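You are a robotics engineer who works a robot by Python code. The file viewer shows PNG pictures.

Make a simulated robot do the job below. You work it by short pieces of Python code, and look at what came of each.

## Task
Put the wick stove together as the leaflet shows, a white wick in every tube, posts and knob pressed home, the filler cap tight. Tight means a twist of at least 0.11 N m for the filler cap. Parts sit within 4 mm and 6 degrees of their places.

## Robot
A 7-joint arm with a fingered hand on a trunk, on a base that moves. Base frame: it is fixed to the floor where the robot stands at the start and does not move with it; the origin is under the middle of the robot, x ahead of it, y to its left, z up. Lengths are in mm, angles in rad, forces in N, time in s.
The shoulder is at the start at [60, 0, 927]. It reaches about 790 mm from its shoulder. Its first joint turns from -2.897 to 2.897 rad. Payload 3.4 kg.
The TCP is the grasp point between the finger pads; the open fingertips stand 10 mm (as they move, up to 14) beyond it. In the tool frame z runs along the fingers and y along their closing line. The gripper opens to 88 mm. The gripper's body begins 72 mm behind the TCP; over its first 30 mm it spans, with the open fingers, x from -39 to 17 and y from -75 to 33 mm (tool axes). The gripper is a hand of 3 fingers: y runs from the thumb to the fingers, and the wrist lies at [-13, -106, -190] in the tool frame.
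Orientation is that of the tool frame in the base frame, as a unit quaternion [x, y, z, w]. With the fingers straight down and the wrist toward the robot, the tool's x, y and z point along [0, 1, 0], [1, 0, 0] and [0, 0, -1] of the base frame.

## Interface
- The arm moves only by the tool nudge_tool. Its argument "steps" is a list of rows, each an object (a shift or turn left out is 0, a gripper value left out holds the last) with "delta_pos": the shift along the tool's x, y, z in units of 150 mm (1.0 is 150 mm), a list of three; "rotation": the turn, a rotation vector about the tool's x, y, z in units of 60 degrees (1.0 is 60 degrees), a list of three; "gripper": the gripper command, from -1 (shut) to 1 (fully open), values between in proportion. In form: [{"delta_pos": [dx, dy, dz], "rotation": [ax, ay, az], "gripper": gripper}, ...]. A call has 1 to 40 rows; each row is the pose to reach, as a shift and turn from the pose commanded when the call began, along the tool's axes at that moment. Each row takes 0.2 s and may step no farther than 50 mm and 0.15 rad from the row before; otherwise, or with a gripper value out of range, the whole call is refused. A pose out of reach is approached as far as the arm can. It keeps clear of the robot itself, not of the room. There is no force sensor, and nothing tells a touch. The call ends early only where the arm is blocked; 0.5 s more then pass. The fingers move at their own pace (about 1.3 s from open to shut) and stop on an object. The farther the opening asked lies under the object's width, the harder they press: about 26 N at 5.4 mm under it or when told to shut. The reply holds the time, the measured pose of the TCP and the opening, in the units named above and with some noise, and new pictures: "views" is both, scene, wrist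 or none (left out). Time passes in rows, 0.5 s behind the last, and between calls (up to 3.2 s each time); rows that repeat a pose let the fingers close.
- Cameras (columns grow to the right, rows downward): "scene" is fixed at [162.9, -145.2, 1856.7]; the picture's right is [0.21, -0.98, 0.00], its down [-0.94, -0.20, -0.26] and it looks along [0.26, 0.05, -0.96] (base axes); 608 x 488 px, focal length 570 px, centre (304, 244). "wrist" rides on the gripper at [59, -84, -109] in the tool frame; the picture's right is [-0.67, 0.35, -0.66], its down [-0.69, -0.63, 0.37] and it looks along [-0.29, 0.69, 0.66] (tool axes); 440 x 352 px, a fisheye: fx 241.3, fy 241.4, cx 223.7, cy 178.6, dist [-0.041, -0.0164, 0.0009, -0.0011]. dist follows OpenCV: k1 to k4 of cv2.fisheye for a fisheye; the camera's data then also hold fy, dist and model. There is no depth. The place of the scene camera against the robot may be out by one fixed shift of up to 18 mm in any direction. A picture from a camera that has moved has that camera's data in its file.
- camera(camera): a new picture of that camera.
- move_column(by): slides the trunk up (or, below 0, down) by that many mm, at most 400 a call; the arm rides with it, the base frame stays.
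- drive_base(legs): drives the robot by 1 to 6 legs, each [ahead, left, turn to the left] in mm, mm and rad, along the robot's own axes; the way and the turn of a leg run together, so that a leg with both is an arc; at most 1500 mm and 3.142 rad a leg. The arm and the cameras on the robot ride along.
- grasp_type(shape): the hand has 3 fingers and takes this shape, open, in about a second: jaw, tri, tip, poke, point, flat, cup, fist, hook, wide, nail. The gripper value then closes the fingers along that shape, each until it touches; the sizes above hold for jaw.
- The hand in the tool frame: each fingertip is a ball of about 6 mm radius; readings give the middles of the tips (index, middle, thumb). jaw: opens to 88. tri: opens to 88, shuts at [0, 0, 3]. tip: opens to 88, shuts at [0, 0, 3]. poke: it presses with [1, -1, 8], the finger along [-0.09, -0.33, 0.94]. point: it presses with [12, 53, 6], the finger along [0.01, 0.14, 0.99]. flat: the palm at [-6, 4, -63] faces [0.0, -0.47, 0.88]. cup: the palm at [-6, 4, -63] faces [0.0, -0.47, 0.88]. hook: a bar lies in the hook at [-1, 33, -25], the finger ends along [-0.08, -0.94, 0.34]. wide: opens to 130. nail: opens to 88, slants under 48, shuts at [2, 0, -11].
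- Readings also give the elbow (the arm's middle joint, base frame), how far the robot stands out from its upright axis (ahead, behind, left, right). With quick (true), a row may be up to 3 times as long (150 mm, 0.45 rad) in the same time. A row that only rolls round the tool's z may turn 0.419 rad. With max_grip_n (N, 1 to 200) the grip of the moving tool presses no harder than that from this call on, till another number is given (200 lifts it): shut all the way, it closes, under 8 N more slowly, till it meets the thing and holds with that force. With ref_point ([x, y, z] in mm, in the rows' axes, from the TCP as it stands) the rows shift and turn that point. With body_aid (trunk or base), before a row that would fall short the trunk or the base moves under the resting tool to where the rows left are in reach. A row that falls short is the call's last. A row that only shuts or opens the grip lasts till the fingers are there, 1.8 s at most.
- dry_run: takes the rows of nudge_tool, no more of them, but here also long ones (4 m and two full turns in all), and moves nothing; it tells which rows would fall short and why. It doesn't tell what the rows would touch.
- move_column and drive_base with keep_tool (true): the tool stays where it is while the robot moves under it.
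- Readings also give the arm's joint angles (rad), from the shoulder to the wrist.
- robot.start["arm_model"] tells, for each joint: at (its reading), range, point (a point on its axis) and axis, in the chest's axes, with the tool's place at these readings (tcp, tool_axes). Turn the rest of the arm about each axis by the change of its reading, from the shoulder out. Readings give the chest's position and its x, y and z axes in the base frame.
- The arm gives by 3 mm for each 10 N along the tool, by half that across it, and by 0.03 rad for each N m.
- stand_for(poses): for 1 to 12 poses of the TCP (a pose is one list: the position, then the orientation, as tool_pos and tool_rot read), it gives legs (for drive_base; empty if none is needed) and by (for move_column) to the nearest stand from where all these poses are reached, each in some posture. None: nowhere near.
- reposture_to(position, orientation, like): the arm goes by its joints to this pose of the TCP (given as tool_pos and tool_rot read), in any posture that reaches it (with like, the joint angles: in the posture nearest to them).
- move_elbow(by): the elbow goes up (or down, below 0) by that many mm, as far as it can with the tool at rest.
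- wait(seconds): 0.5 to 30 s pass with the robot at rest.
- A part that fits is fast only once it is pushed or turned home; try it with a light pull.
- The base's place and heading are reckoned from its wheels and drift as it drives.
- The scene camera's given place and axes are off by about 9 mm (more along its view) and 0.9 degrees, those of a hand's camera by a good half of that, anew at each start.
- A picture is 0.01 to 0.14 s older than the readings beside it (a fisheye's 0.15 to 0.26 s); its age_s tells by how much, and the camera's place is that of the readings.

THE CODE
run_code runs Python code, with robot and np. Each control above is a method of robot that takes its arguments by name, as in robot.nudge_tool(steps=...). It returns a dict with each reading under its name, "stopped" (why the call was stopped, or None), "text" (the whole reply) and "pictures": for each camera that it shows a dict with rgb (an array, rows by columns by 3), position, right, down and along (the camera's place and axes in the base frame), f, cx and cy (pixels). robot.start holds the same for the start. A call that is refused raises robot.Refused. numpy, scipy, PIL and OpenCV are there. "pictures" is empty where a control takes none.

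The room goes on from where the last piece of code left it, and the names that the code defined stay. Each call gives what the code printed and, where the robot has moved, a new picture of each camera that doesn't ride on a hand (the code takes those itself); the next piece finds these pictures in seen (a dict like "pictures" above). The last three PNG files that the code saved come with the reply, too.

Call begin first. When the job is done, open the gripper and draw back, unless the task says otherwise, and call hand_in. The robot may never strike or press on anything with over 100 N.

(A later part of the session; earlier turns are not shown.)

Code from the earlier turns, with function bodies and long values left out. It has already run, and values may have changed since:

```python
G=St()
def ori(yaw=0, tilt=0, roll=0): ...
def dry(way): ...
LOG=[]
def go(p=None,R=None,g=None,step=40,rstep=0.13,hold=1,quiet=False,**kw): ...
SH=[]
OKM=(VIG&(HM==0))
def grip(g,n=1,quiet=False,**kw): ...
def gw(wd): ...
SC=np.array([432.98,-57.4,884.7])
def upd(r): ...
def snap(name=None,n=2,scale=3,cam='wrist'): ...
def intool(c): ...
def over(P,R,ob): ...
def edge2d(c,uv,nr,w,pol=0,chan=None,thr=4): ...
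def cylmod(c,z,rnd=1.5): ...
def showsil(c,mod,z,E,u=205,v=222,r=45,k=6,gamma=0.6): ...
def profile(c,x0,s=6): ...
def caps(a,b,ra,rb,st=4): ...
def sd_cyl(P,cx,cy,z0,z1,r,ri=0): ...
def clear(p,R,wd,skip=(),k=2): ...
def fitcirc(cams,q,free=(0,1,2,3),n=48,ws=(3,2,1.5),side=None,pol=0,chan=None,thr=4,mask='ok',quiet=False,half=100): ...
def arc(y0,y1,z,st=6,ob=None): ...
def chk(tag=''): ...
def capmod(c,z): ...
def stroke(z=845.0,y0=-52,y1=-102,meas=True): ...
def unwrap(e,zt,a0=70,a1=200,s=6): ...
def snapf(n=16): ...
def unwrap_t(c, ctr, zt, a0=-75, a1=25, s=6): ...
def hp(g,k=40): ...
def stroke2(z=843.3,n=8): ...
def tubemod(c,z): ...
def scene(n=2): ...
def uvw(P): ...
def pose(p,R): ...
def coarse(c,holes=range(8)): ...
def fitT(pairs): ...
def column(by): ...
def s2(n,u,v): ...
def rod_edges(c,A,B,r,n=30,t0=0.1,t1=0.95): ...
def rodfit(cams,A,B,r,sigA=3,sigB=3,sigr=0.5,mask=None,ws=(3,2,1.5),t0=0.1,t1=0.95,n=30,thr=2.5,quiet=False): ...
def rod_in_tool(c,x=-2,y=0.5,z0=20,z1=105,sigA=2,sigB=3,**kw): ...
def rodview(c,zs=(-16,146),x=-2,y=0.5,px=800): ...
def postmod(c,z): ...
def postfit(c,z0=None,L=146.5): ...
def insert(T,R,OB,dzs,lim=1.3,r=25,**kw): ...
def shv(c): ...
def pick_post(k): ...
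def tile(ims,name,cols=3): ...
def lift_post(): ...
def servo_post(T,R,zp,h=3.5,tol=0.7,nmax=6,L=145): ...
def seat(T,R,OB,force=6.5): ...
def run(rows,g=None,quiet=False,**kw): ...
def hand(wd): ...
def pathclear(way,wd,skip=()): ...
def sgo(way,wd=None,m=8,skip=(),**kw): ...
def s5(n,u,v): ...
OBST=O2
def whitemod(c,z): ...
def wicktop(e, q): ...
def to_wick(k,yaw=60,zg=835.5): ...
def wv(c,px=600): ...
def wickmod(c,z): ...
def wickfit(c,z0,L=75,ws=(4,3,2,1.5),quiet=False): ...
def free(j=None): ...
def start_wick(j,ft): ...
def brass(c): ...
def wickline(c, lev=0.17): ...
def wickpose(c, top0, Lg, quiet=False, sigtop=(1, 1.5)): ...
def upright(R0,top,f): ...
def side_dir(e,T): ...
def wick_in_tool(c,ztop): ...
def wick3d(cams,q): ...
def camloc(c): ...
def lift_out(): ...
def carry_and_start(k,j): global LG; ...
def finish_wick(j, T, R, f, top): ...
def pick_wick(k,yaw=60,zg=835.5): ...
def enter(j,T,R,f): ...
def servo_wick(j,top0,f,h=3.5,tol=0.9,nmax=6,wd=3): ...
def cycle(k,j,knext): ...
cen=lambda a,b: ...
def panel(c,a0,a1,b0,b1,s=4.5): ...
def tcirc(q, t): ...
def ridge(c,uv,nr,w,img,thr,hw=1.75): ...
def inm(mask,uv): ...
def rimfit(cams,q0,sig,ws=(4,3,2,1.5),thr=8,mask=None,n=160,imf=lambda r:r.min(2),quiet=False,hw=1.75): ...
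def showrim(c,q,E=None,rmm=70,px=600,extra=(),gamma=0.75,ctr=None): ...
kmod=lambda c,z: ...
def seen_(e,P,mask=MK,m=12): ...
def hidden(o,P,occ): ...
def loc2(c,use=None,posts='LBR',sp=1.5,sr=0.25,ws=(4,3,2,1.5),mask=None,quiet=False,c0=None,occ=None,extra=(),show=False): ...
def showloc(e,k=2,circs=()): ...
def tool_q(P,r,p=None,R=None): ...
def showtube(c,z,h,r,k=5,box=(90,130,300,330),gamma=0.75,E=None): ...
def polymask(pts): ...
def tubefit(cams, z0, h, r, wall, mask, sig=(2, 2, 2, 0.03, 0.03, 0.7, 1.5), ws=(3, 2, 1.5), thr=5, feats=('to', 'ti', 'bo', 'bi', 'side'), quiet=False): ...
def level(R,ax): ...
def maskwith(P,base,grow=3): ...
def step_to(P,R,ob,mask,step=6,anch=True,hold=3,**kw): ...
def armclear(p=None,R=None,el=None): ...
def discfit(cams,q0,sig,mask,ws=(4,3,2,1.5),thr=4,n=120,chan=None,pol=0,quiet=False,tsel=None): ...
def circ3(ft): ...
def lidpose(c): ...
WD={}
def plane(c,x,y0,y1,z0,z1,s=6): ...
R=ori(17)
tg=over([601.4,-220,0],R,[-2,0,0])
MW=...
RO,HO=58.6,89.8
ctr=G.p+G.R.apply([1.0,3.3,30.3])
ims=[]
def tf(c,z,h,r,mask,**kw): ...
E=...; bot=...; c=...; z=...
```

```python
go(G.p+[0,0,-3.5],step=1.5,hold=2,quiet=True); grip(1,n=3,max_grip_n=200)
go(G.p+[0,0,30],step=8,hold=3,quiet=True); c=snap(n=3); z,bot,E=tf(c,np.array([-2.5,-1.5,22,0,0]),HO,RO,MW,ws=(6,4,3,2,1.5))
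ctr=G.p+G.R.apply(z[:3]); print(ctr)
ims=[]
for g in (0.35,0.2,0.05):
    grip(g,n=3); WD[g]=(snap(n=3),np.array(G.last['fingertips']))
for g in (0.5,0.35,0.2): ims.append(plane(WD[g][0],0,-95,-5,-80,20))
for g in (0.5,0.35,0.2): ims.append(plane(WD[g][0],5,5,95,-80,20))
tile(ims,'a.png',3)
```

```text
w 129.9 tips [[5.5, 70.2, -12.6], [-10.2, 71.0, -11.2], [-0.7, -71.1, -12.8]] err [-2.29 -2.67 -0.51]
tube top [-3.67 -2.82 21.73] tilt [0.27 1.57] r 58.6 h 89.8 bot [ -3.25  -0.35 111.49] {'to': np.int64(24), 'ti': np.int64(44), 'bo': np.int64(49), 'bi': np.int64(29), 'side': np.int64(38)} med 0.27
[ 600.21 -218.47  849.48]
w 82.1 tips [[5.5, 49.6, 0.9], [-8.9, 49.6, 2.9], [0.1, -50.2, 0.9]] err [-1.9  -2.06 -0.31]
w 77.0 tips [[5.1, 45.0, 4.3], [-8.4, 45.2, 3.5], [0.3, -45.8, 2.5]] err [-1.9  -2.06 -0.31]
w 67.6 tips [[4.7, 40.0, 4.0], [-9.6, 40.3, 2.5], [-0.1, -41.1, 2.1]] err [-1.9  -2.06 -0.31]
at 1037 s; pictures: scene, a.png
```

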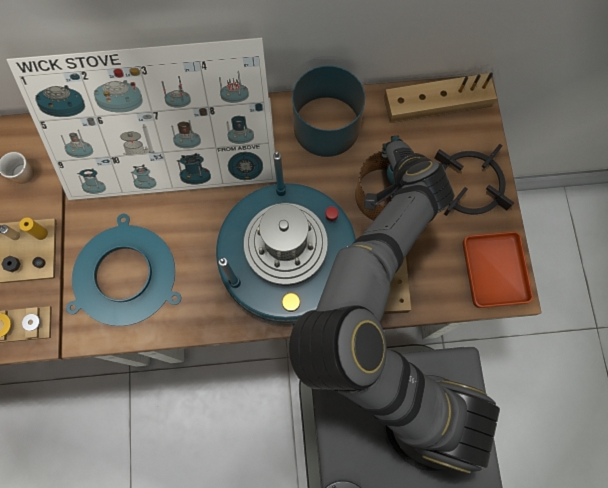

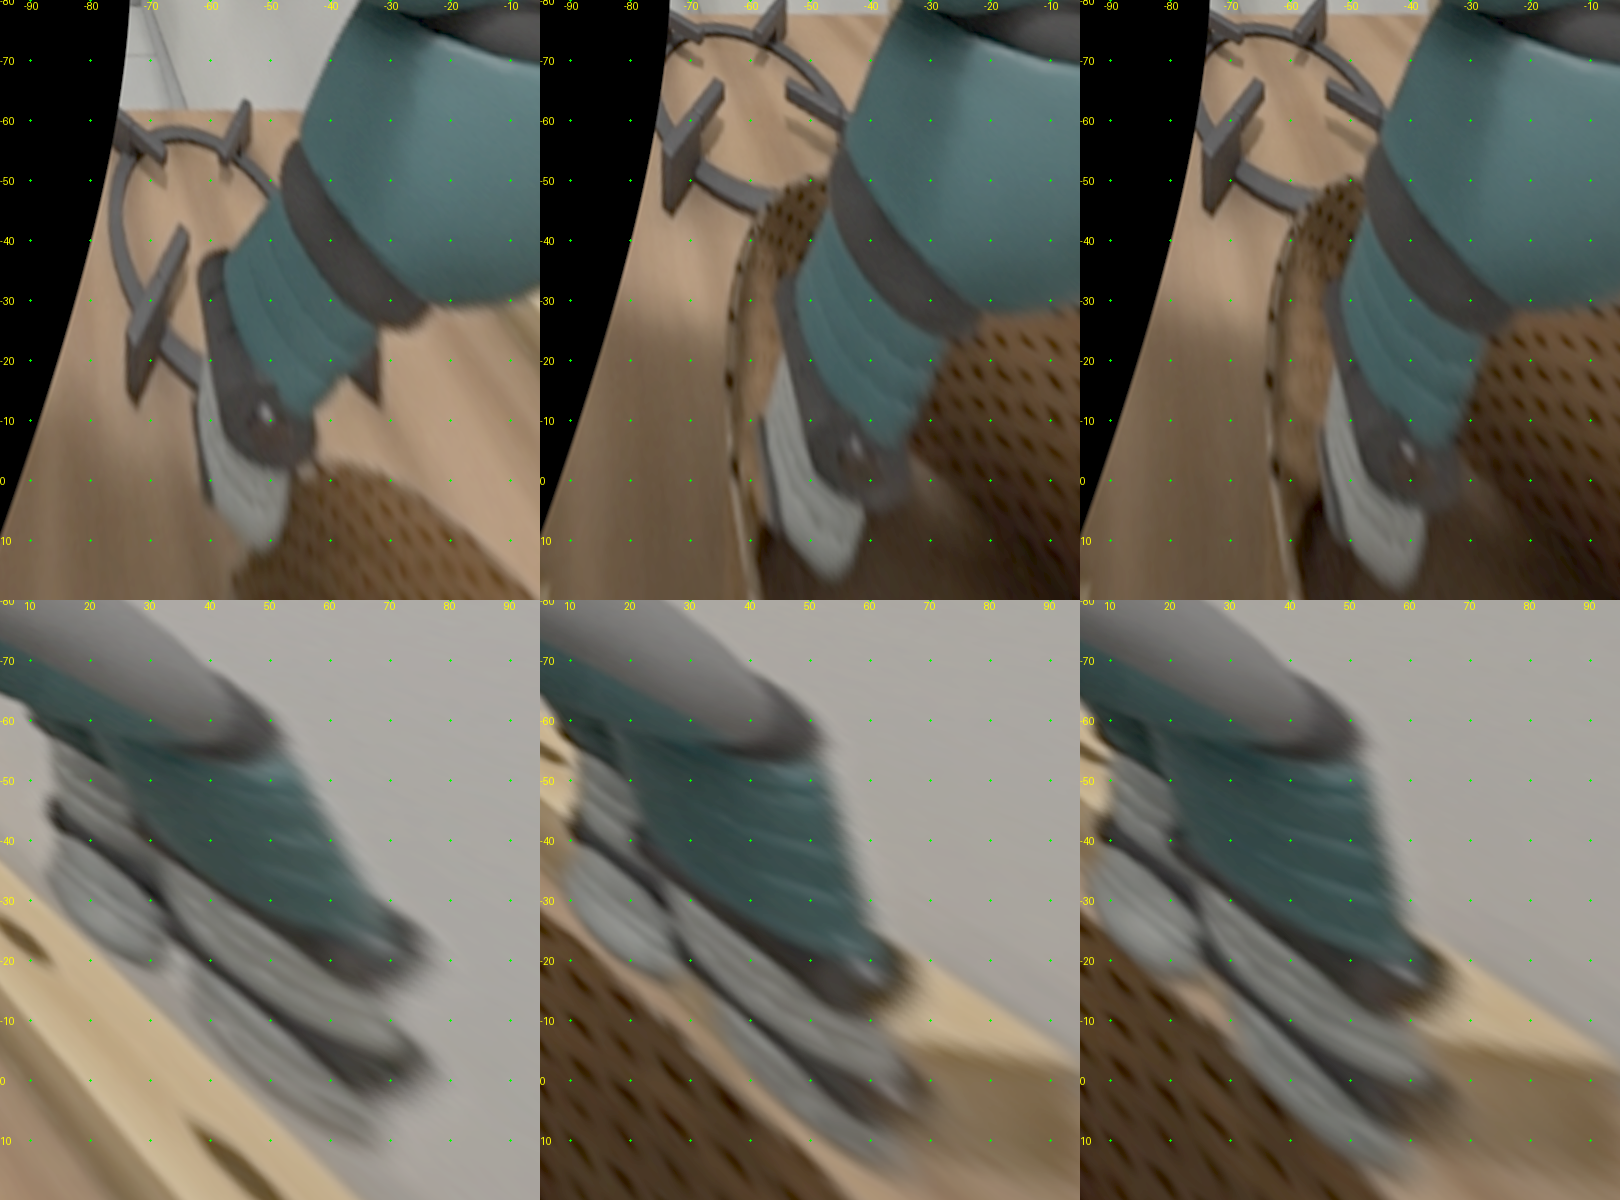

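```python
c=snap(n=3); MJ=polymask([(20,40),(215,40),(215,150),(205,200),(200,245),(160,255),(150,300),(150,348),(20,348)])&(OKM|polymask([(100,100),(240,100),(240,330),(100,330)]))
z,bot,E=tubefit([c],[-3.3,-1.5,22,0,0],HO,RO,2,MJ,sig=(3,3,2,.002,.002,.05,.05),ws=(3,2,1.5),thr=3)
go(G.p+G.R.apply(z[:3]-[-2,1.0,-8]),step=8,hold=3,quiet=True); c=snap(n=3)
z,bot,E=tubefit([c],[-2,1,-8,0,0],HO,RO,2,MJ,sig=(3,3,2,.002,.002,.05,.05),ws=(3,2,1.5),thr=3); ims=[]
for g in (0.3,0.45,0.6):
    grip(g,n=3); c=snap(n=2); z,bot,E=tf(c,z,HO,RO,MJ); ims.append(showtube(intool(c),z,HO,RO,2,box=(70,110,320,350),gamma=0.6))
tile(ims,'a.png',3)
```

```text
tube top [-2.48 -1.31 20.11] tilt [-0.03  0.25] r 58.62 h 89.79 bot [ -2.53  -0.91 109.9 ] {'to': np.int64(13), 'ti': np.int64(36), 'bo': np.int64(48), 'bi': np.int64(20), 'side': np.int64(25)} med 0.22
tube top [-2.41  1.3  -7.04] tilt [-0.03  0.17] r 58.61 h 89.79 bot [-2.45  1.57 82.75] {'to': np.int64(12), 'ti': np.int64(33), 'bo': np.int64(48), 'bi': np.int64(20), 'side': np.int64(22)} med 0.18
w 98.4 tips [[4.9, 47.3, 3.6], [-8.6, 46.2, 4.2], [-1.2, -47.5, 0.8]] err [-1.61 -3.05 -0.11]
tube top [-2.74  2.36 -7.49] tilt [0.21 0.46] r 58.6 h 89.8 bot [-2.41  3.09 82.31] {'to': np.int64(13), 'ti': np.int64(29), 'bo': np.int64(49), 'bi': np.int64(23), 'side': np.int64(24)} med 0.24
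w 84.6 tips [[4.8, 49.5, 2.1], [-8.5, 51.4, 2.6], [1.2, -44.7, 3.0]] err [-2.23 -0.85  1.69]
tube top [-2.2   3.86 -6.02] tilt [ 0.37 -0.43] r 58.6 h 89.8 bot [-1.63  3.19 83.78] {'to': np.int64(14), 'ti': np.int64(28), 'bo': np.int64(49), 'bi': np.int64(28), 'side': np.int64(23)} med 0.19
w 96.3 tips [[5.1, 53.4, -0.3], [-8.9, 50.9, 1.5], [-1.5, -44.8, 2.4]] err [-1.91 -2.55  1.29]
tube top [-4.04  3.36 -4.96] tilt [0.17 0.68] r 58.6 h 89.8 bot [-3.77  4.43 84.83] {'to': np.int64(13), 'ti': np.int64(31), 'bo': np.int64(50), 'bi': np.int64(26), 'side': np.int64(27)} med 0.25
at 1051 s; pictures: scene, a.png
```

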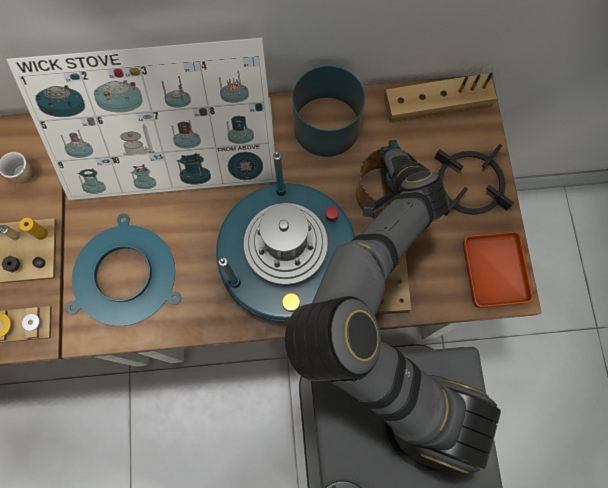

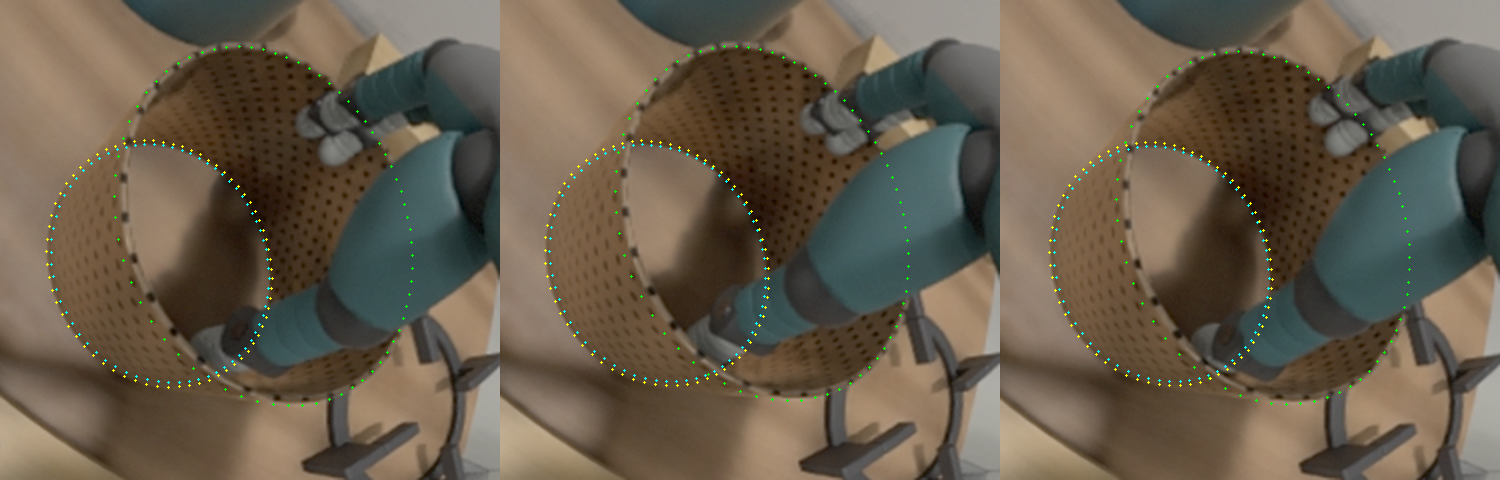

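```python
print(G.last['text']); ims=[]
for d in (3,3,4):
    go(G.p+[0,0,d],step=1.5,hold=2,quiet=True); c=snap(n=2); print(G.last['t'],G.last['fingertips'],G.w,G.mp-G.p); z,bot,E=tf(c,z,HO,RO,MJ,feats=('to','bo','bi','side')); ims.append(showtube(intool(c),z,HO,RO,2,box=(70,110,320,350),gamma=0.6))
tile(ims,'a.png',3)
```

```text
t: 1051.1
tool_pos: [597.4, -221.0, 844.1]
tool_rot: [0.602, 0.798, 0.001, 0.001]
width: 96.3
shape: wide
fingertips: [[5.1, 53.4, -0.3], [-8.9, 50.9, 1.5], [-1.5, -44.8, 2.4]]
joint angles: [-1.122, 0.826, -1.302, 2.171, 1.775, 0.644, -1.311]
elbow: [247.6, -162.0, 1191.0]
joints allow a turn about the tool's z of: [3.316, -2.618]
trunk travel left (down, up): [-490.0, 100.0]
robot x, y, heading: [123.9, -368.4, 0.287]
stands out: [561.0, 279.0, 281.0, 278.0]
chest position: [125.9, -368.2, 1017.7]
chest axes: [[0.9589, 0.2839, 0.0004], [-0.2839, 0.9589, -0.0008], [-0.0006, 0.0007, 1.0]]
1053.2 [[5.3, 57.4, -2.0], [-8.8, 55.6, 0.1], [2.6, -42.1, 3.2]] 90.8 [-1.93 -0.95  0.29]
tube top [-2.67  7.07 -6.16] tilt [ 2.3  -1.95] r 58.59 h 89.8 bot [ 0.93  4.02 83.52] {'to': np.int64(16), 'bo': np.int64(48), 'bi': np.int64(29), 'side': np.int64(26)} med 0.21
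1055.0 [[5.4, 58.6, -2.4], [-10.0, 57.7, -1.7], [-4.3, -43.1, 2.2]] 91.2 [-0.83 -1.14  0.09]
tube top [-5.71  7.35 -4.74] tilt [-0.55 -2.91] r 58.6 h 89.8 bot [-6.56  2.8  84.94] {'to': np.int64(15), 'bo': np.int64(43), 'bi': np.int64(24), 'side': np.int64(20)} med 0.18
1059.2 [[6.2, 58.0, -3.3], [-8.8, 58.0, -1.1], [-8.3, -42.7, 2.3]] 92.7 [-0.73 -1.24 -0.71]
tube top [-6.82  7.65 -5.44] tilt [-1.42 -3.77] r 58.6 h 89.8 bot [-9.04  1.75 84.14] {'to': np.int64(14), 'bo': np.int64(38), 'bi': np.int64(25), 'side': np.int64(21)} med 0.17
at 1059 s; pictures: scene, a.png
```

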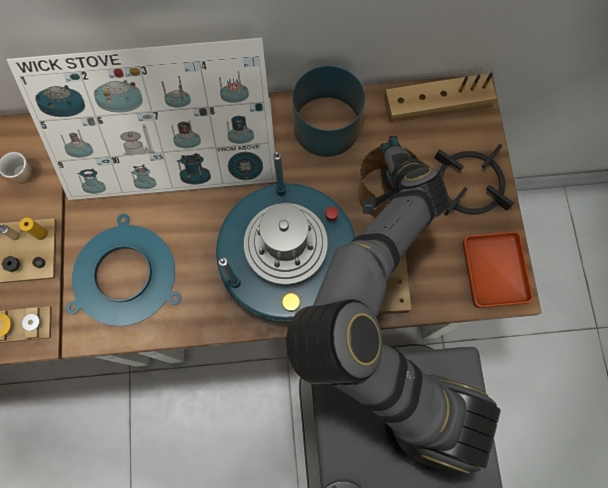

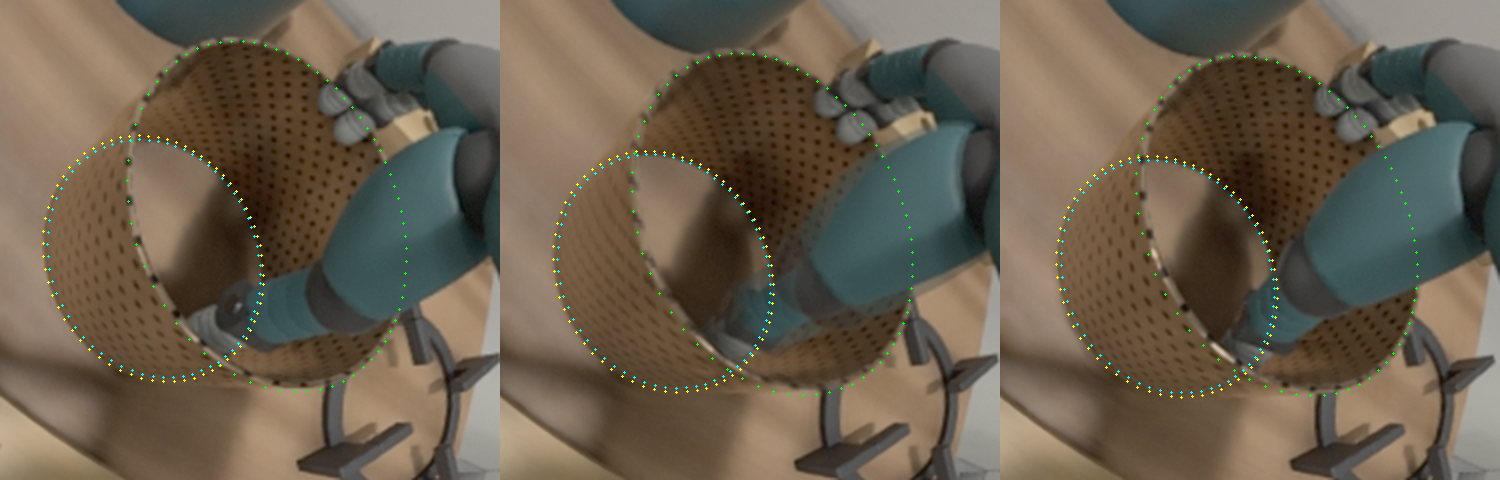

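```python
go(G.p+[0,0,-9],step=3,hold=1,quiet=True); print(G.last['t'],G.last['fingertips'],G.mp-G.p)
grip(0.1,n=3); print(G.last['t'])
go(G.p+[0,0,32],step=8,hold=3,quiet=True); c=snap(n=3); print(G.last['t'],G.last['fingertips'])
z,bot,E=tubefit([c],[-4,3,24,0,0],HO,RO,2,MJ,sig=(5,5,2,.002,.002,.05,.05),ws=(7,5,3,2,1.5),thr=3); ctr=G.p+G.R.apply(z[:3]); print(ctr)
showtube(intool(c),z,HO,RO,3,box=(50,110,320,350),gamma=0.6).save('a.png')
```

```text
1060.8 [[7.0, 57.2, -2.1], [-9.0, 55.5, -0.9], [2.8, -44.6, 3.5]] [-0.61 -2.74  3.79]
w 62.0 tips [[5.6, 31.5, 3.7], [-9.2, 32.4, 3.6], [-0.6, -31.9, 4.6]] err [-1.11 -2.54 -0.61]
1062.3
1064.3 [[4.9, 41.7, 3.6], [-9.1, 41.7, 2.7], [-0.5, -42.3, 1.8]]
tube top [-0.63  5.82 25.62] tilt [0.05 0.1 ] r 58.61 h 89.79 bot [ -0.56   5.96 115.41] {'to': np.int64(14), 'ti': np.int64(37), 'bo': np.int64(49), 'bi': np.int64(24), 'side': np.int64(27)} med 0.21
[ 605.51 -214.19  850.48]
at 1064 s; pictures: scene, a.png
```

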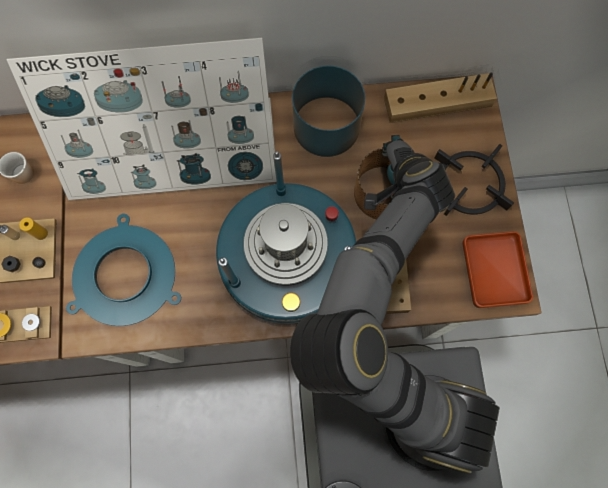

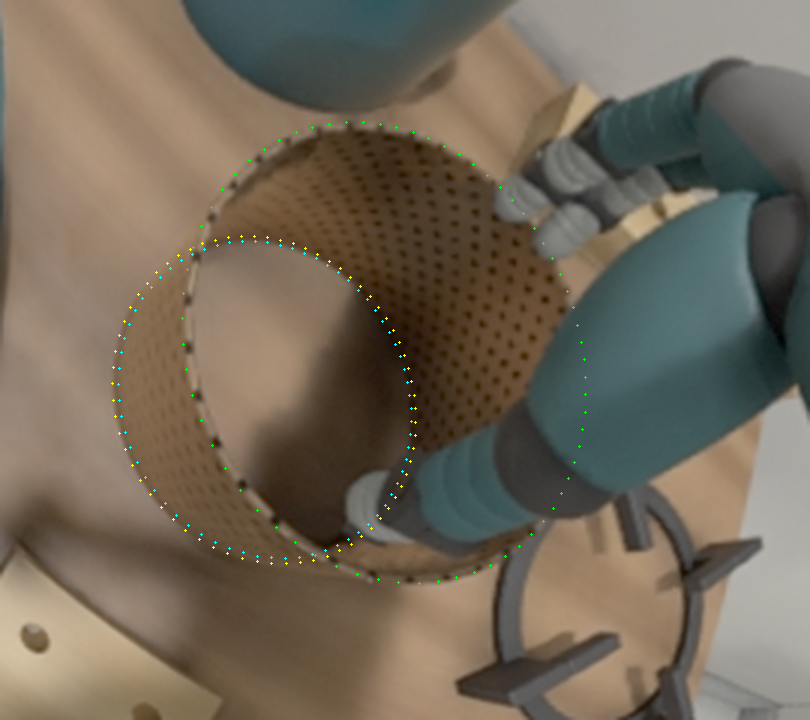

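```python
OBST['outer']=(ctr[0],ctr[1],760,850,58.6,56.6)
r=robot.grasp_type(shape='jaw'); upd(r); grip(gw(22),n=2)
R=G.R
go(over(ctr+[0,0,22],R,[-2,-57.6,0]),step=20,hold=1,quiet=True); go(over(ctr,R,[-2,-57.6,-11]),step=8,hold=3,quiet=True); c=snap(n=3)
MP=polymask([(5,120),(190,120),(190,225),(175,240),(200,275),(240,275),(300,290),(300,348),(5,348)])
z,bot,E=tubefit([c],[-2,-57.6,-11,0,0],HO,RO,2,MP,sig=(3,3,2,.002,.002,.05,.05),ws=(4,3,2,1.5),thr=3)
ims=[showtube(intool(c),z,HO,RO,3,box=(20,150,300,350),gamma=0.6,E=E)]
grip(-1,n=3,max_grip_n=200); c=snap(n=3); print(G.last['t'])
ims.append(showtube(intool(c),z,HO,RO,3,box=(20,150,300,350),gamma=0.6)); tile(ims,'a.png',2)
```

```text
w 21.3 tips [[5.1, 16.3, 2.3], [-9.9, 17.1, 3.0], [-0.2, -17.5, 1.9]] err [-1.72 -2.15  0.39]
tube top [ -2.1  -58.13 -11.91] tilt [-0.22  0.16] r 58.61 h 89.8 bot [ -2.44 -57.88  77.89] {'to': np.int64(23), 'ti': np.int64(49), 'bo': np.int64(39), 'bi': np.int64(22), 'side': np.int64(45)} med 0.59
w 0.1 tips [[5.9, 2.8, 3.1], [-9.1, 4.6, 2.9], [-0.1, -3.4, 2.7]] err [-0.69 -2.67 -1.29]
1072.2
at 1072 s; pictures: scene, a.png
```

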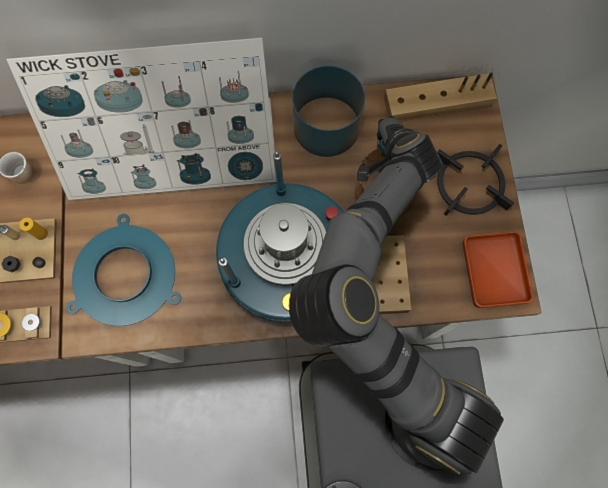

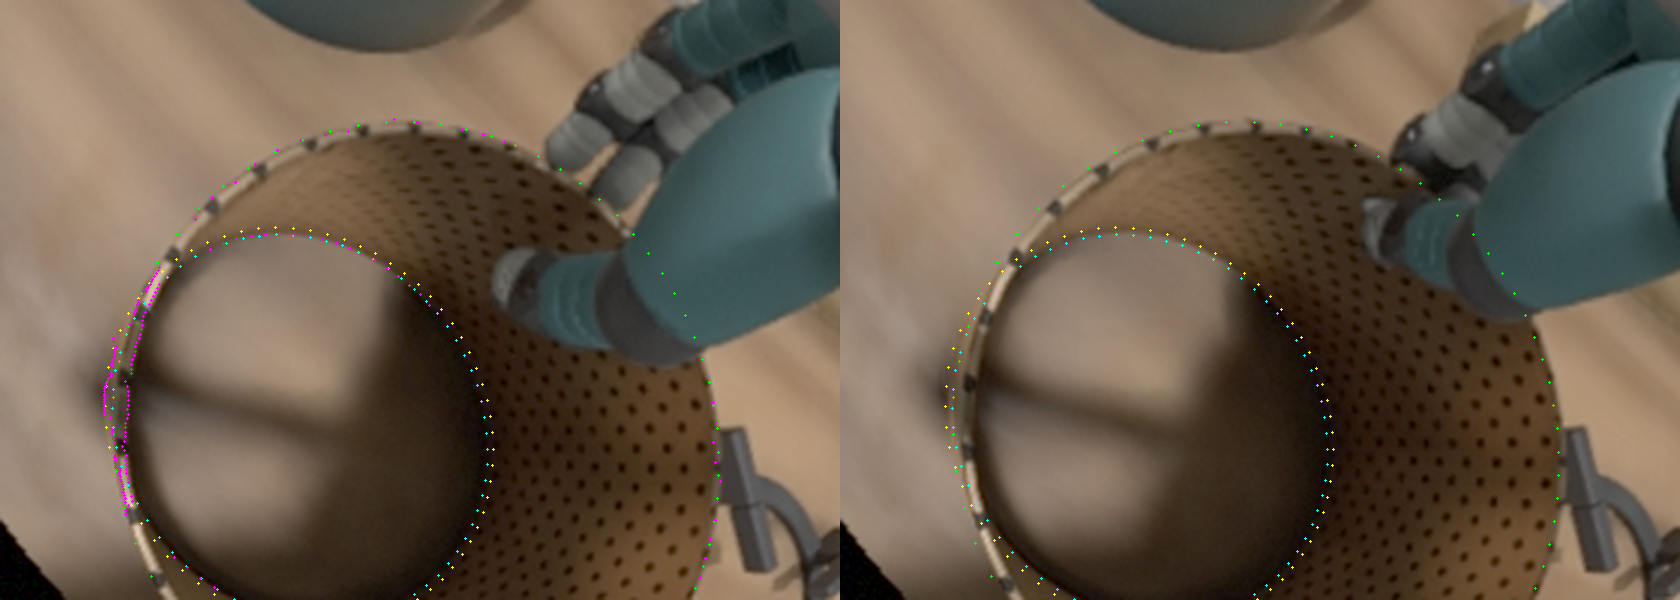

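```python
def rimpose(c,z,h,r,mask,ws=(5,3,2,1.5),quiet=False,sig=(3,3,3,.08,.08,.05,.05),feats=('to','ti','bi')): return tubefit([c],z[:5],h,r,2,mask,sig=sig,ws=ws,thr=3,feats=feats,quiet=quiet)
ims=[]; z,bot,E=rimpose(c,z,HO,RO,MP)
for d in (4,4,6,6):
    go(G.p+[0,0,d],step=2,hold=2,quiet=True); c=snap(n=2); print(G.last['t'],G.last['fingertips'],G.mp-G.p); z,bot,E=rimpose(c,z,HO,RO,MP); ims.append(showtube(intool(c),z,HO,RO,3,box=(20,150,300,350),gamma=0.6))
tile(ims,'a.png',2)
```

```text
tube top [ -2.52 -57.64 -13.02] tilt [-0.11  0.29] r 58.6 h 89.8 bot [ -2.7  -57.19  76.78] {'to': np.int64(22), 'ti': np.int64(49), 'bi': np.int64(23)} med 0.24
1073.1 [[5.5, 1.7, 3.0], [-10.5, 2.9, 2.4], [-0.1, -3.4, 2.7]] [-1.69 -2.18 -0.09]
tube top [ -3.44 -58.64 -11.03] tilt [-1.    2.15] r 58.6 h 89.8 bot [ -5.   -55.27  78.7 ] {'to': np.int64(23), 'ti': np.int64(48), 'bi': np.int64(25)} med 0.23
1074.1 [[5.5, 1.7, 3.0], [-10.5, 2.9, 2.4], [-0.3, -4.7, 2.9]] [-0.19 -2.56  0.21]
tube top [ -3.79 -59.47  -8.89] tilt [-0.98  4.49] r 58.59 h 89.81 bot [ -5.32 -52.45  80.63] {'to': np.int64(24), 'ti': np.int64(49), 'bi': np.int64(40)} med 0.28
1075.2 [[5.0, 0.3, 2.4], [-10.5, 2.9, 2.4], [-1.2, -5.3, 2.6]] [-1.5  -1.68 -0.69]
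tube top [ -3.39 -55.44  -9.23] tilt [-0.31  3.71] r 58.6 h 89.8 bot [ -3.87 -49.64  80.38] {'to': np.int64(13), 'ti': np.int64(45), 'bi': np.int64(36)} med 0.56
1076.3 [[5.0, 0.3, 2.4], [-10.5, 2.9, 2.4], [-1.2, -5.3, 2.6]] [-1.   -1.37 -0.89]
tube top [ -2.95 -55.32  -3.58] tilt [-1.06  7.78] r 58.59 h 89.81 bot [ -4.6  -43.24  85.4 ] {'to': np.int64(14), 'ti': np.int64(34), 'bi': np.int64(55)} med 0.36
at 1076 s; pictures: scene, a.png
```

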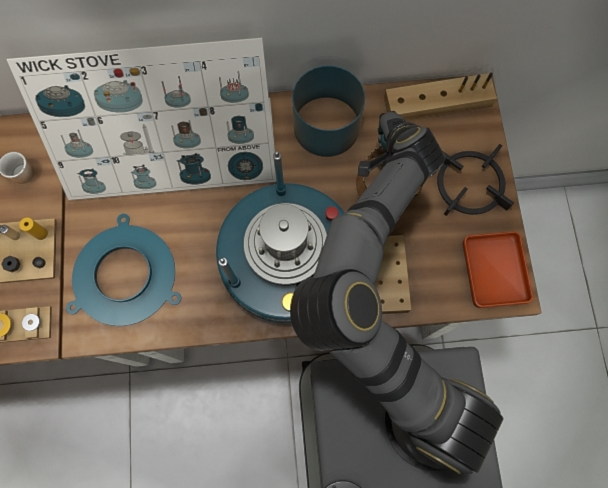

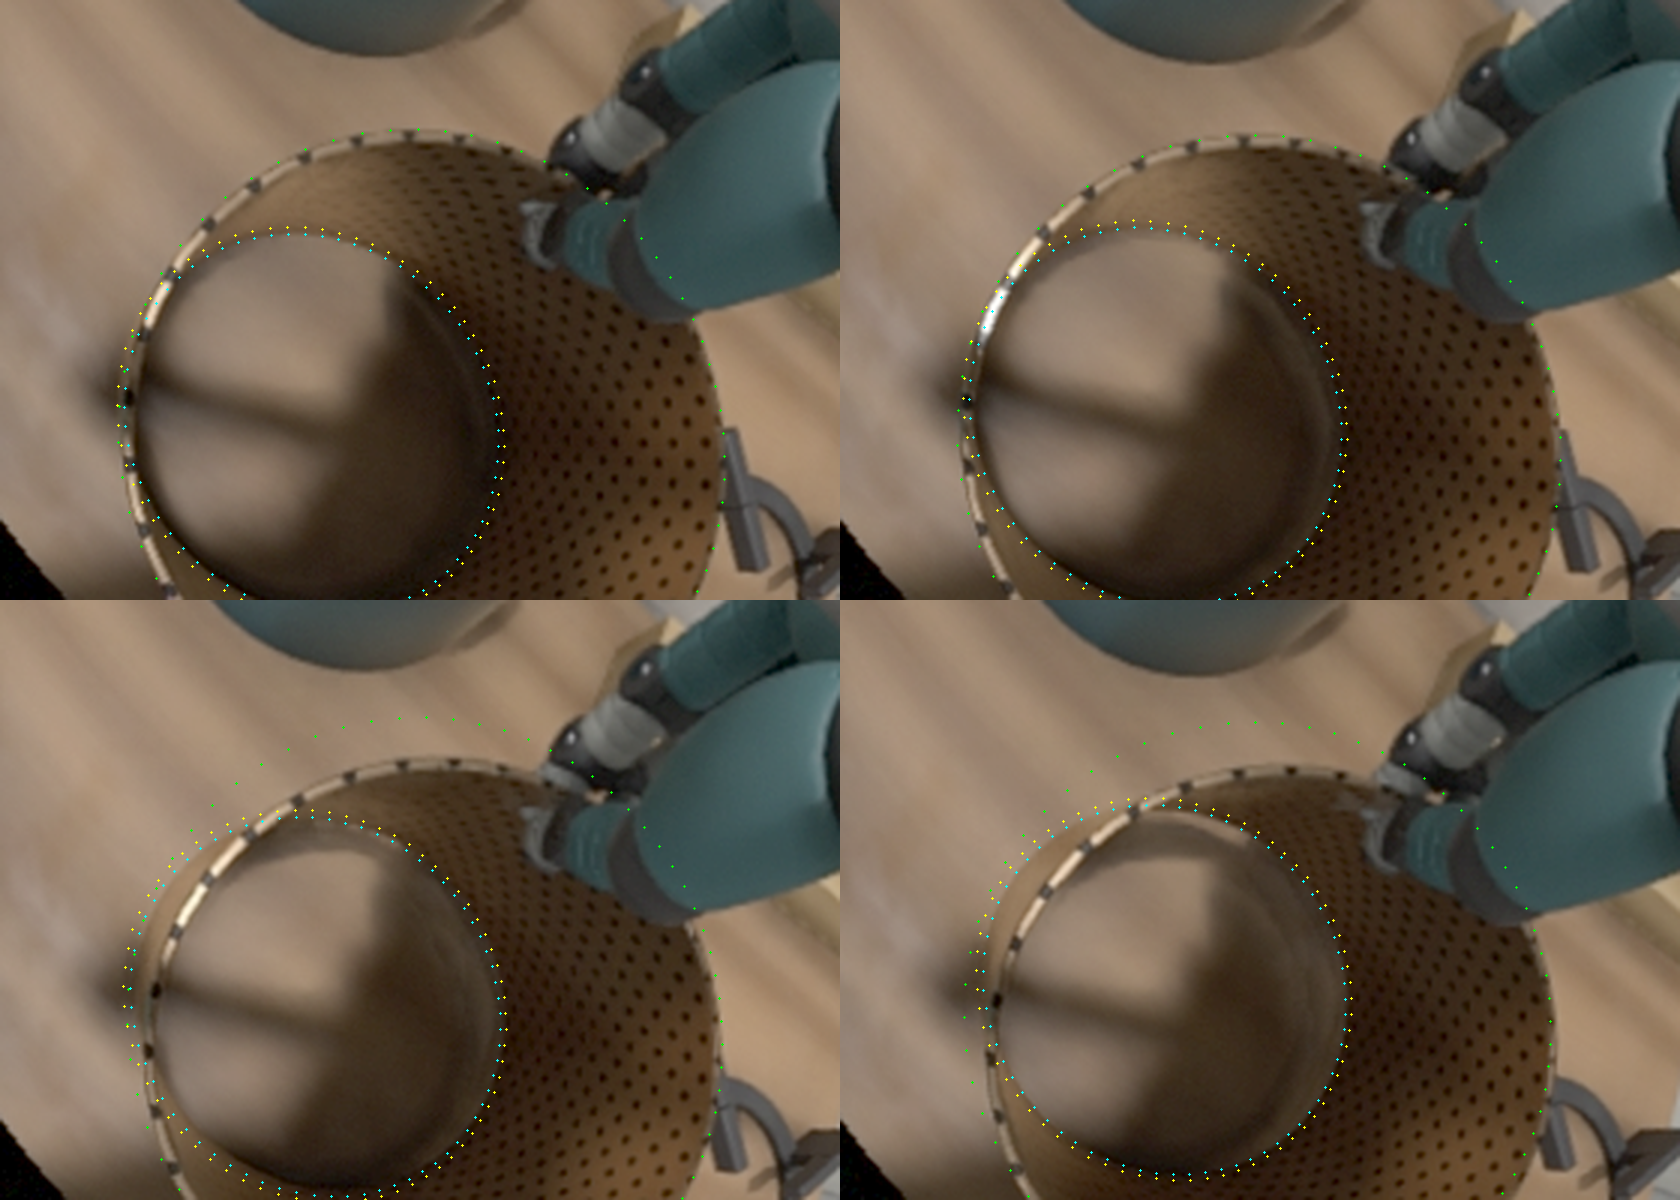

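```python
go(G.p+[0,0,-19.5],step=3,hold=2,quiet=True); print(G.last['fingertips'],G.mp-G.p)
grip(gw(26),n=3); c=snap(n=2); im0=showtube(intool(c),z,HO,RO,3,box=(20,150,300,350),gamma=0.6)
go(G.p+[0,0,35],step=8,hold=0,quiet=True); go(over(ctr+[0,0,26],G.R,[-2,0,0]),step=20,hold=2,quiet=True); grip(1,n=2,quiet=True); c=snap(n=3)
z,bot,E=tubefit([c],[-2,0,26,0,0],HO,RO,2,MJ,sig=(5,5,2,.002,.002,.05,.05),ws=(8,6,4,3,2,1.5),thr=3); ctr=G.p+G.R.apply(z[:3]); print(ctr)
tile([im0,showtube(intool(c),z,HO,RO,3,box=(50,110,320,350),gamma=0.6)],'a.png',2)
```

```text
[[5.0, 0.3, 2.4], [-11.5, 3.8, 2.0], [-1.2, -5.3, 2.6]] [-1.59 -2.08  1.01]
w 26.6 tips [[4.8, 18.9, 3.2], [-8.7, 18.6, 3.8], [-0.4, -20.0, 1.6]] err [-0.31 -1.07 -0.59]
tube top [-11.48   1.06  25.45] tilt [0.07 0.03] r 58.6 h 89.8 bot [-11.37   1.1  115.24] {'to': np.int64(11), 'ti': np.int64(31), 'bo': np.int64(50), 'bi': np.int64(27), 'side': np.int64(28)} med 0.18
[ 609.3  -222.95  851.04]
at 1084 s; pictures: scene, a.png
```

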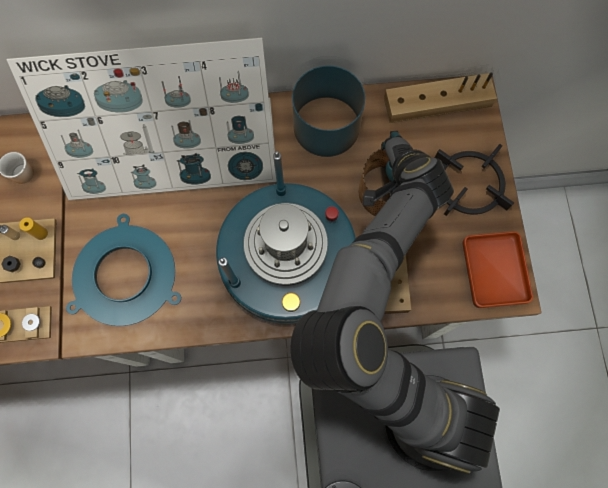

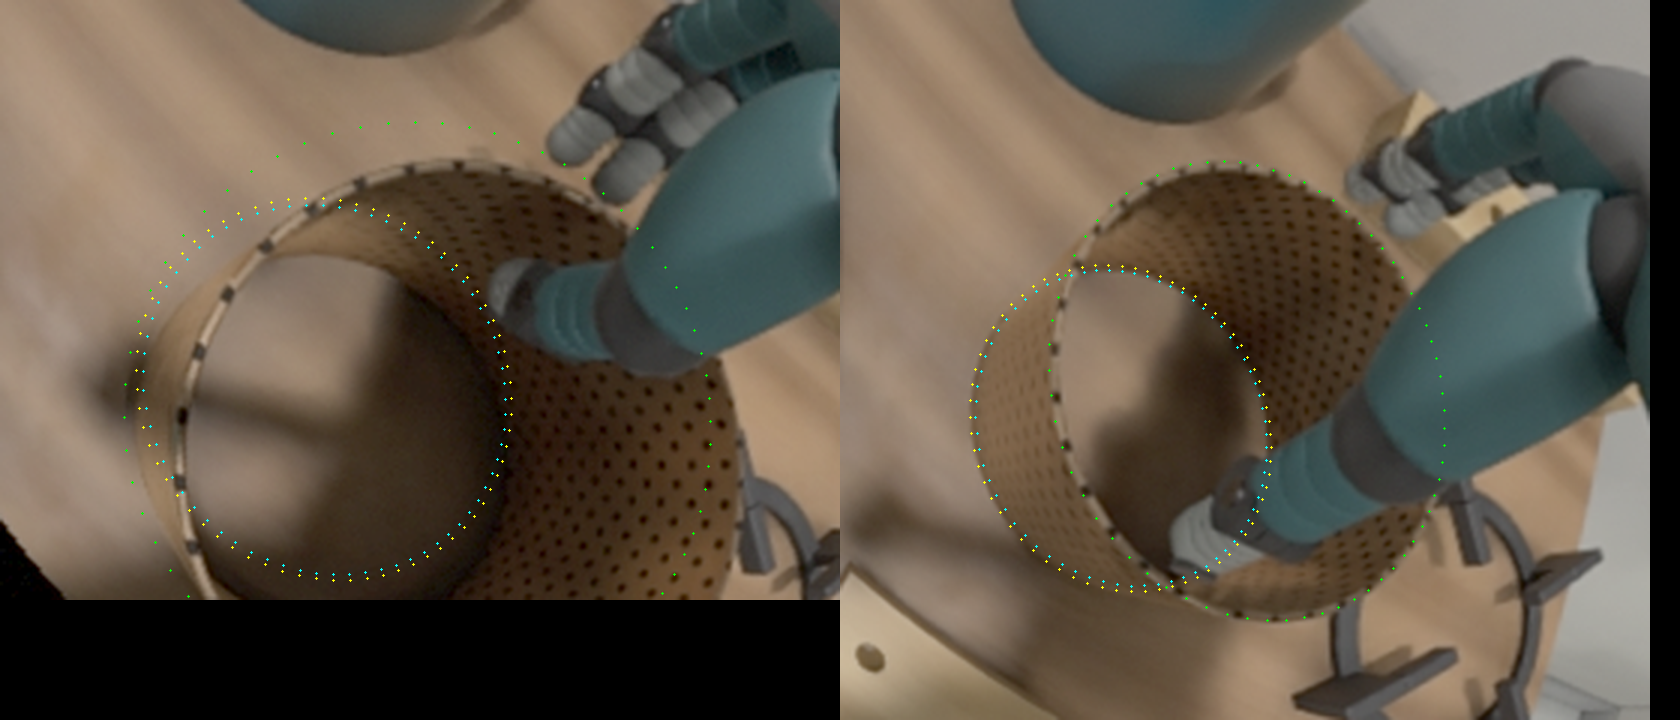

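```python
OBST['outer']=(ctr[0],ctr[1],760,850,58.6,56.6)
for L in LOG:
    if 1030<L['t']<1066: print(L['t'],L['width'],L['fingertips'],L['tool_pos'])
ids=[c['id'] for c in SH[470:] if c['rd']['width']<1]; print(ids)
cw=SH[412]
tile([plane(cw,0,-50,40,-70,20),plane(SH[ids[0]],0,-50,40,-70,20),plane(cw,5,-20,70,-70,20),plane(SH[ids[0]],5,-20,70,-70,20)],'a.png',2)
```

```text
1030.4 115.1 [[5.4, 59.6, -4.5], [-10.1, 58.7, -2.1], [-0.1, -66.6, -8.9]] [600.2, -219.0, 841.4]
1032.0 129.9 [[5.5, 70.2, -12.6], [-10.2, 71.0, -11.2], [-0.7, -71.1, -12.8]] [599.1, -220.0, 840.4]
1033.5 129.9 [[5.5, 70.2, -12.6], [-10.2, 71.0, -11.2], [-0.7, -71.1, -12.8]] [599.5, -219.3, 870.7]
1035.3 82.1 [[5.5, 49.6, 0.9], [-8.9, 49.6, 2.9], [0.1, -50.2, 0.9]] [599.5, -219.4, 870.6]
1036.1 77.0 [[5.1, 45.0, 4.3], [-8.4, 45.2, 3.5], [0.3, -45.8, 2.5]] [599.5, -219.4, 870.6]
1037.1 67.6 [[4.7, 40.0, 4.0], [-9.6, 40.3, 2.5], [-0.1, -41.1, 2.1]] [599.5, -219.4, 870.6]
1038.6 68.5 [[4.7, 40.0, 4.0], [-9.6, 40.3, 2.5], [-0.1, -41.1, 2.1]] [597.5, -221.4, 842.7]
1040.9 98.4 [[4.9, 47.3, 3.6], [-8.6, 46.2, 4.2], [-1.2, -47.5, 0.8]] [597.7, -221.5, 842.7]
1046.7 84.6 [[4.8, 49.5, 2.1], [-8.5, 51.4, 2.6], [1.2, -44.7, 3.0]] [597.1, -219.3, 844.5]
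1051.1 96.3 [[5.1, 53.4, -0.3], [-8.9, 50.9, 1.5], [-1.5, -44.8, 2.4]] [597.4, -221.0, 844.1]
1053.2 90.8 [[5.3, 57.4, -2.0], [-8.8, 55.6, 0.1], [2.6, -42.1, 3.2]] [597.4, -219.4, 846.1]
1055.0 91.2 [[5.4, 58.6, -2.4], [-10.0, 57.7, -1.7], [-4.3, -43.1, 2.2]] [598.5, -219.6, 848.9]
1059.2 92.7 [[6.2, 58.0, -3.3], [-8.8, 58.0, -1.1], [-8.3, -42.7, 2.3]] [598.6, -219.7, 852.1]
1060.8 90.7 [[7.0, 57.2, -2.1], [-9.0, 55.5, -0.9], [2.8, -44.6, 3.5]] [598.7, -221.2, 847.6]
1062.3 62.0 [[5.6, 31.5, 3.7], [-9.2, 32.4, 3.6], [-0.6, -31.9, 4.6]] [598.2, -221.0, 843.2]
1064.3 70.7 [[4.9, 41.7, 3.6], [-9.1, 41.7, 2.7], [-0.5, -42.3, 1.8]] [597.8, -220.2, 876.5]
1065.2 81.4 [[5.8, 49.8, 2.5], [-8.3, 49.8, 3.0], [-0.7, -50.4, 1.0]] [597.6, -220.6, 876.3]
[494, 495, 496, 497, 498]
at 1084 s; pictures: a.png
```

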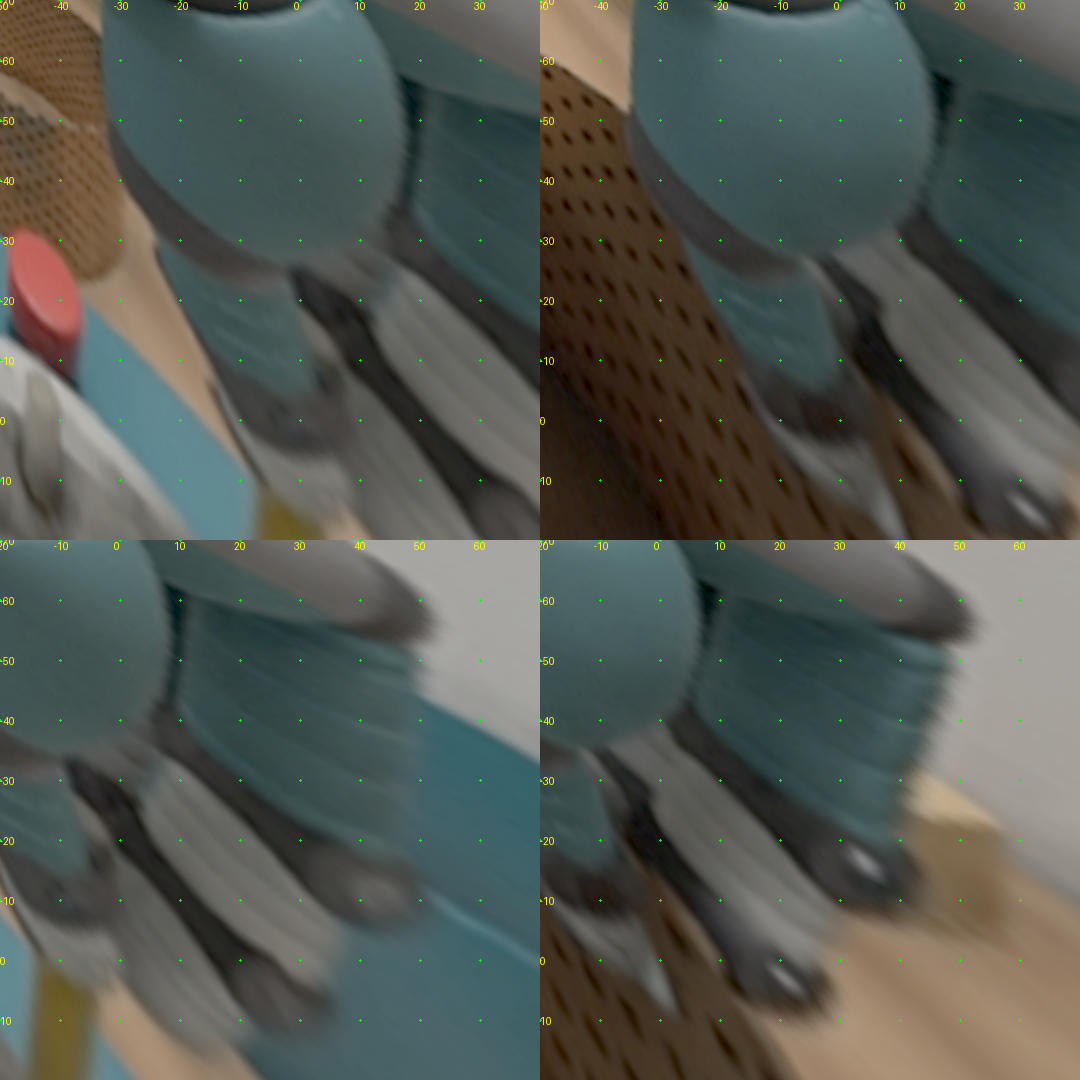

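```python
dirv=lambda a:np.array([np.cos(np.radians(a)),np.sin(np.radians(a)),0])
SHC=np.array([727.3,-78.2,877.]); S0=np.r_[SC[:2],0]
for yaw in (-43,77):
    R=ori(yaw,20); d=dirv(yaw)
    way=[(ctr+57.6*d+[0,0,80],R),(ctr+57.6*d+[0,0,-9],R),(ctr+57.6*d+[0,0,250],R),(S0+57.6*d+[0,0,1100],R),(S0+57.6*d+[0,0,957],R)]
    print(yaw,dry(way)); print(clear(*way[1],20,('outer',),2),clear(*way[4],20,('lid',),3))
    way=[(SHC+68*d+[0,0,80],R),(SHC+68*d+[0,0,-9],R),(SHC+68*d+[0,0,250],R),(S0+68*d+[0,0,1125],R),(S0+68*d+[0,0,976],R)]
    print(yaw,dry(way)); print(clear(*way[1],20,('shield',),2),clear(*way[4],20,('lid',),3))
print(robot.start['arm_model'])
```

```text
-43 every row is in reach
fingertips at the last pose, as now bent (base frame): [[511.0, -126.0, 937.0], [502.0, -137.0, 936.0], [442.0, -66.0, 973.0]]
[(67.6, 'fing', 'table'), (79.7, 'thumb', 'table')] [(-1.4, 'thumb', 'inner'), (25.3, 'thumb', 'lidk'), (29.1, 'fing', 'inner')]
-43 would fall short: row 1, 2, 3, 4 (row 1: the arm is stretched; short by 38.0 mm and 0.209 rad; another posture of the arm reaches the last pose; with body_aid the robot looks for a place from which the rows are in reach)
fingertips at the last pose, as now bent (base frame): [[519.0, -133.0, 956.0], [510.0, -144.0, 955.0], [449.0, -73.0, 992.0]]
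[(84.1, 'cam', 'leaflet'), (93.6, 'fing', 'table')] [(18.0, 'thumb', 'inner'), (37.5, 'thumb', 'lidk'), (39.9, 'fing', 'inner')]
77 every row is in reach
fingertips at the last pose, as now bent (base frame): [[454.0, 41.0, 937.0], [468.0, 39.0, 935.0], [437.0, -49.0, 973.0]]
[(19.2, 'fing', 'shield'), (22.4, 'palm', 'shield')] [(-1.4, 'thumb', 'inner'), (25.3, 'thumb', 'lidk'), (29.1, 'fing', 'inner')]
77 would fall short: row 1, 2, 3, 4 (row 1: the arm is stretched; short by 63.0 mm and 0.279 rad; another posture of the arm reaches the last pose; with body_aid the robot looks for a place from which the rows are in reach)
fingertips at the last pose, as now bent (base frame): [[457.0, 51.0, 956.0], [471.0, 49.0, 954.0], [440.0, -39.0, 992.0]]
[(1.1, 'palm', 'leaflet'), (2.5, 'fing', 'leaflet')] [(18.0, 'thumb', 'inner'), (37.5, 'thumb', 'lidk'), (39.9, 'fing', 'inner')]
{'at': [-0.46496, -0.49428, -1.37776, 1.50238, 0.04206, 1.35176, -0.98559], 'range': [[-2.86234, 2.86234], [-1.46608, 2.05949], [-2.56563, 2.56563], [0.03491, 2.56563], [-2.86234, 2.86234], [-2.00713, 2.00713], [-3.00197, 3.00197]], 'point': [[60.7, 0.0, -153.2], [60.9, 0.0, 0.3], [27.8, -16.6, 69.1], [-29.0, -82.8, 232.7], [10.9, -169.1, 277.6], [129.3, -341.1, 309.3], [171.4, -341.1, 253.4]], 'axis': [[-0.001, 0.0, -1.0], [-0.4484, 0.8938, 0.0004], [-0.4231, -0.2127, 0.8808], [0.6866, 0.559, 0.4648], [0.5609, -0.8141, 0.1504], [0.6666, 0.5519, 0.5011], [0.6011, -0.0005, -0.7992]], 'slides': [False, False, False, False, False, False, False], 'tcp': [235.1, -328.5, 119.4], 'tool_axes': [[0.0008, 1.0, -0.0001], [1.0, -0.0008, -0.0009], [-0.0009, -0.0001, -1.0]]}
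at 1084 s; pictures: scene
```

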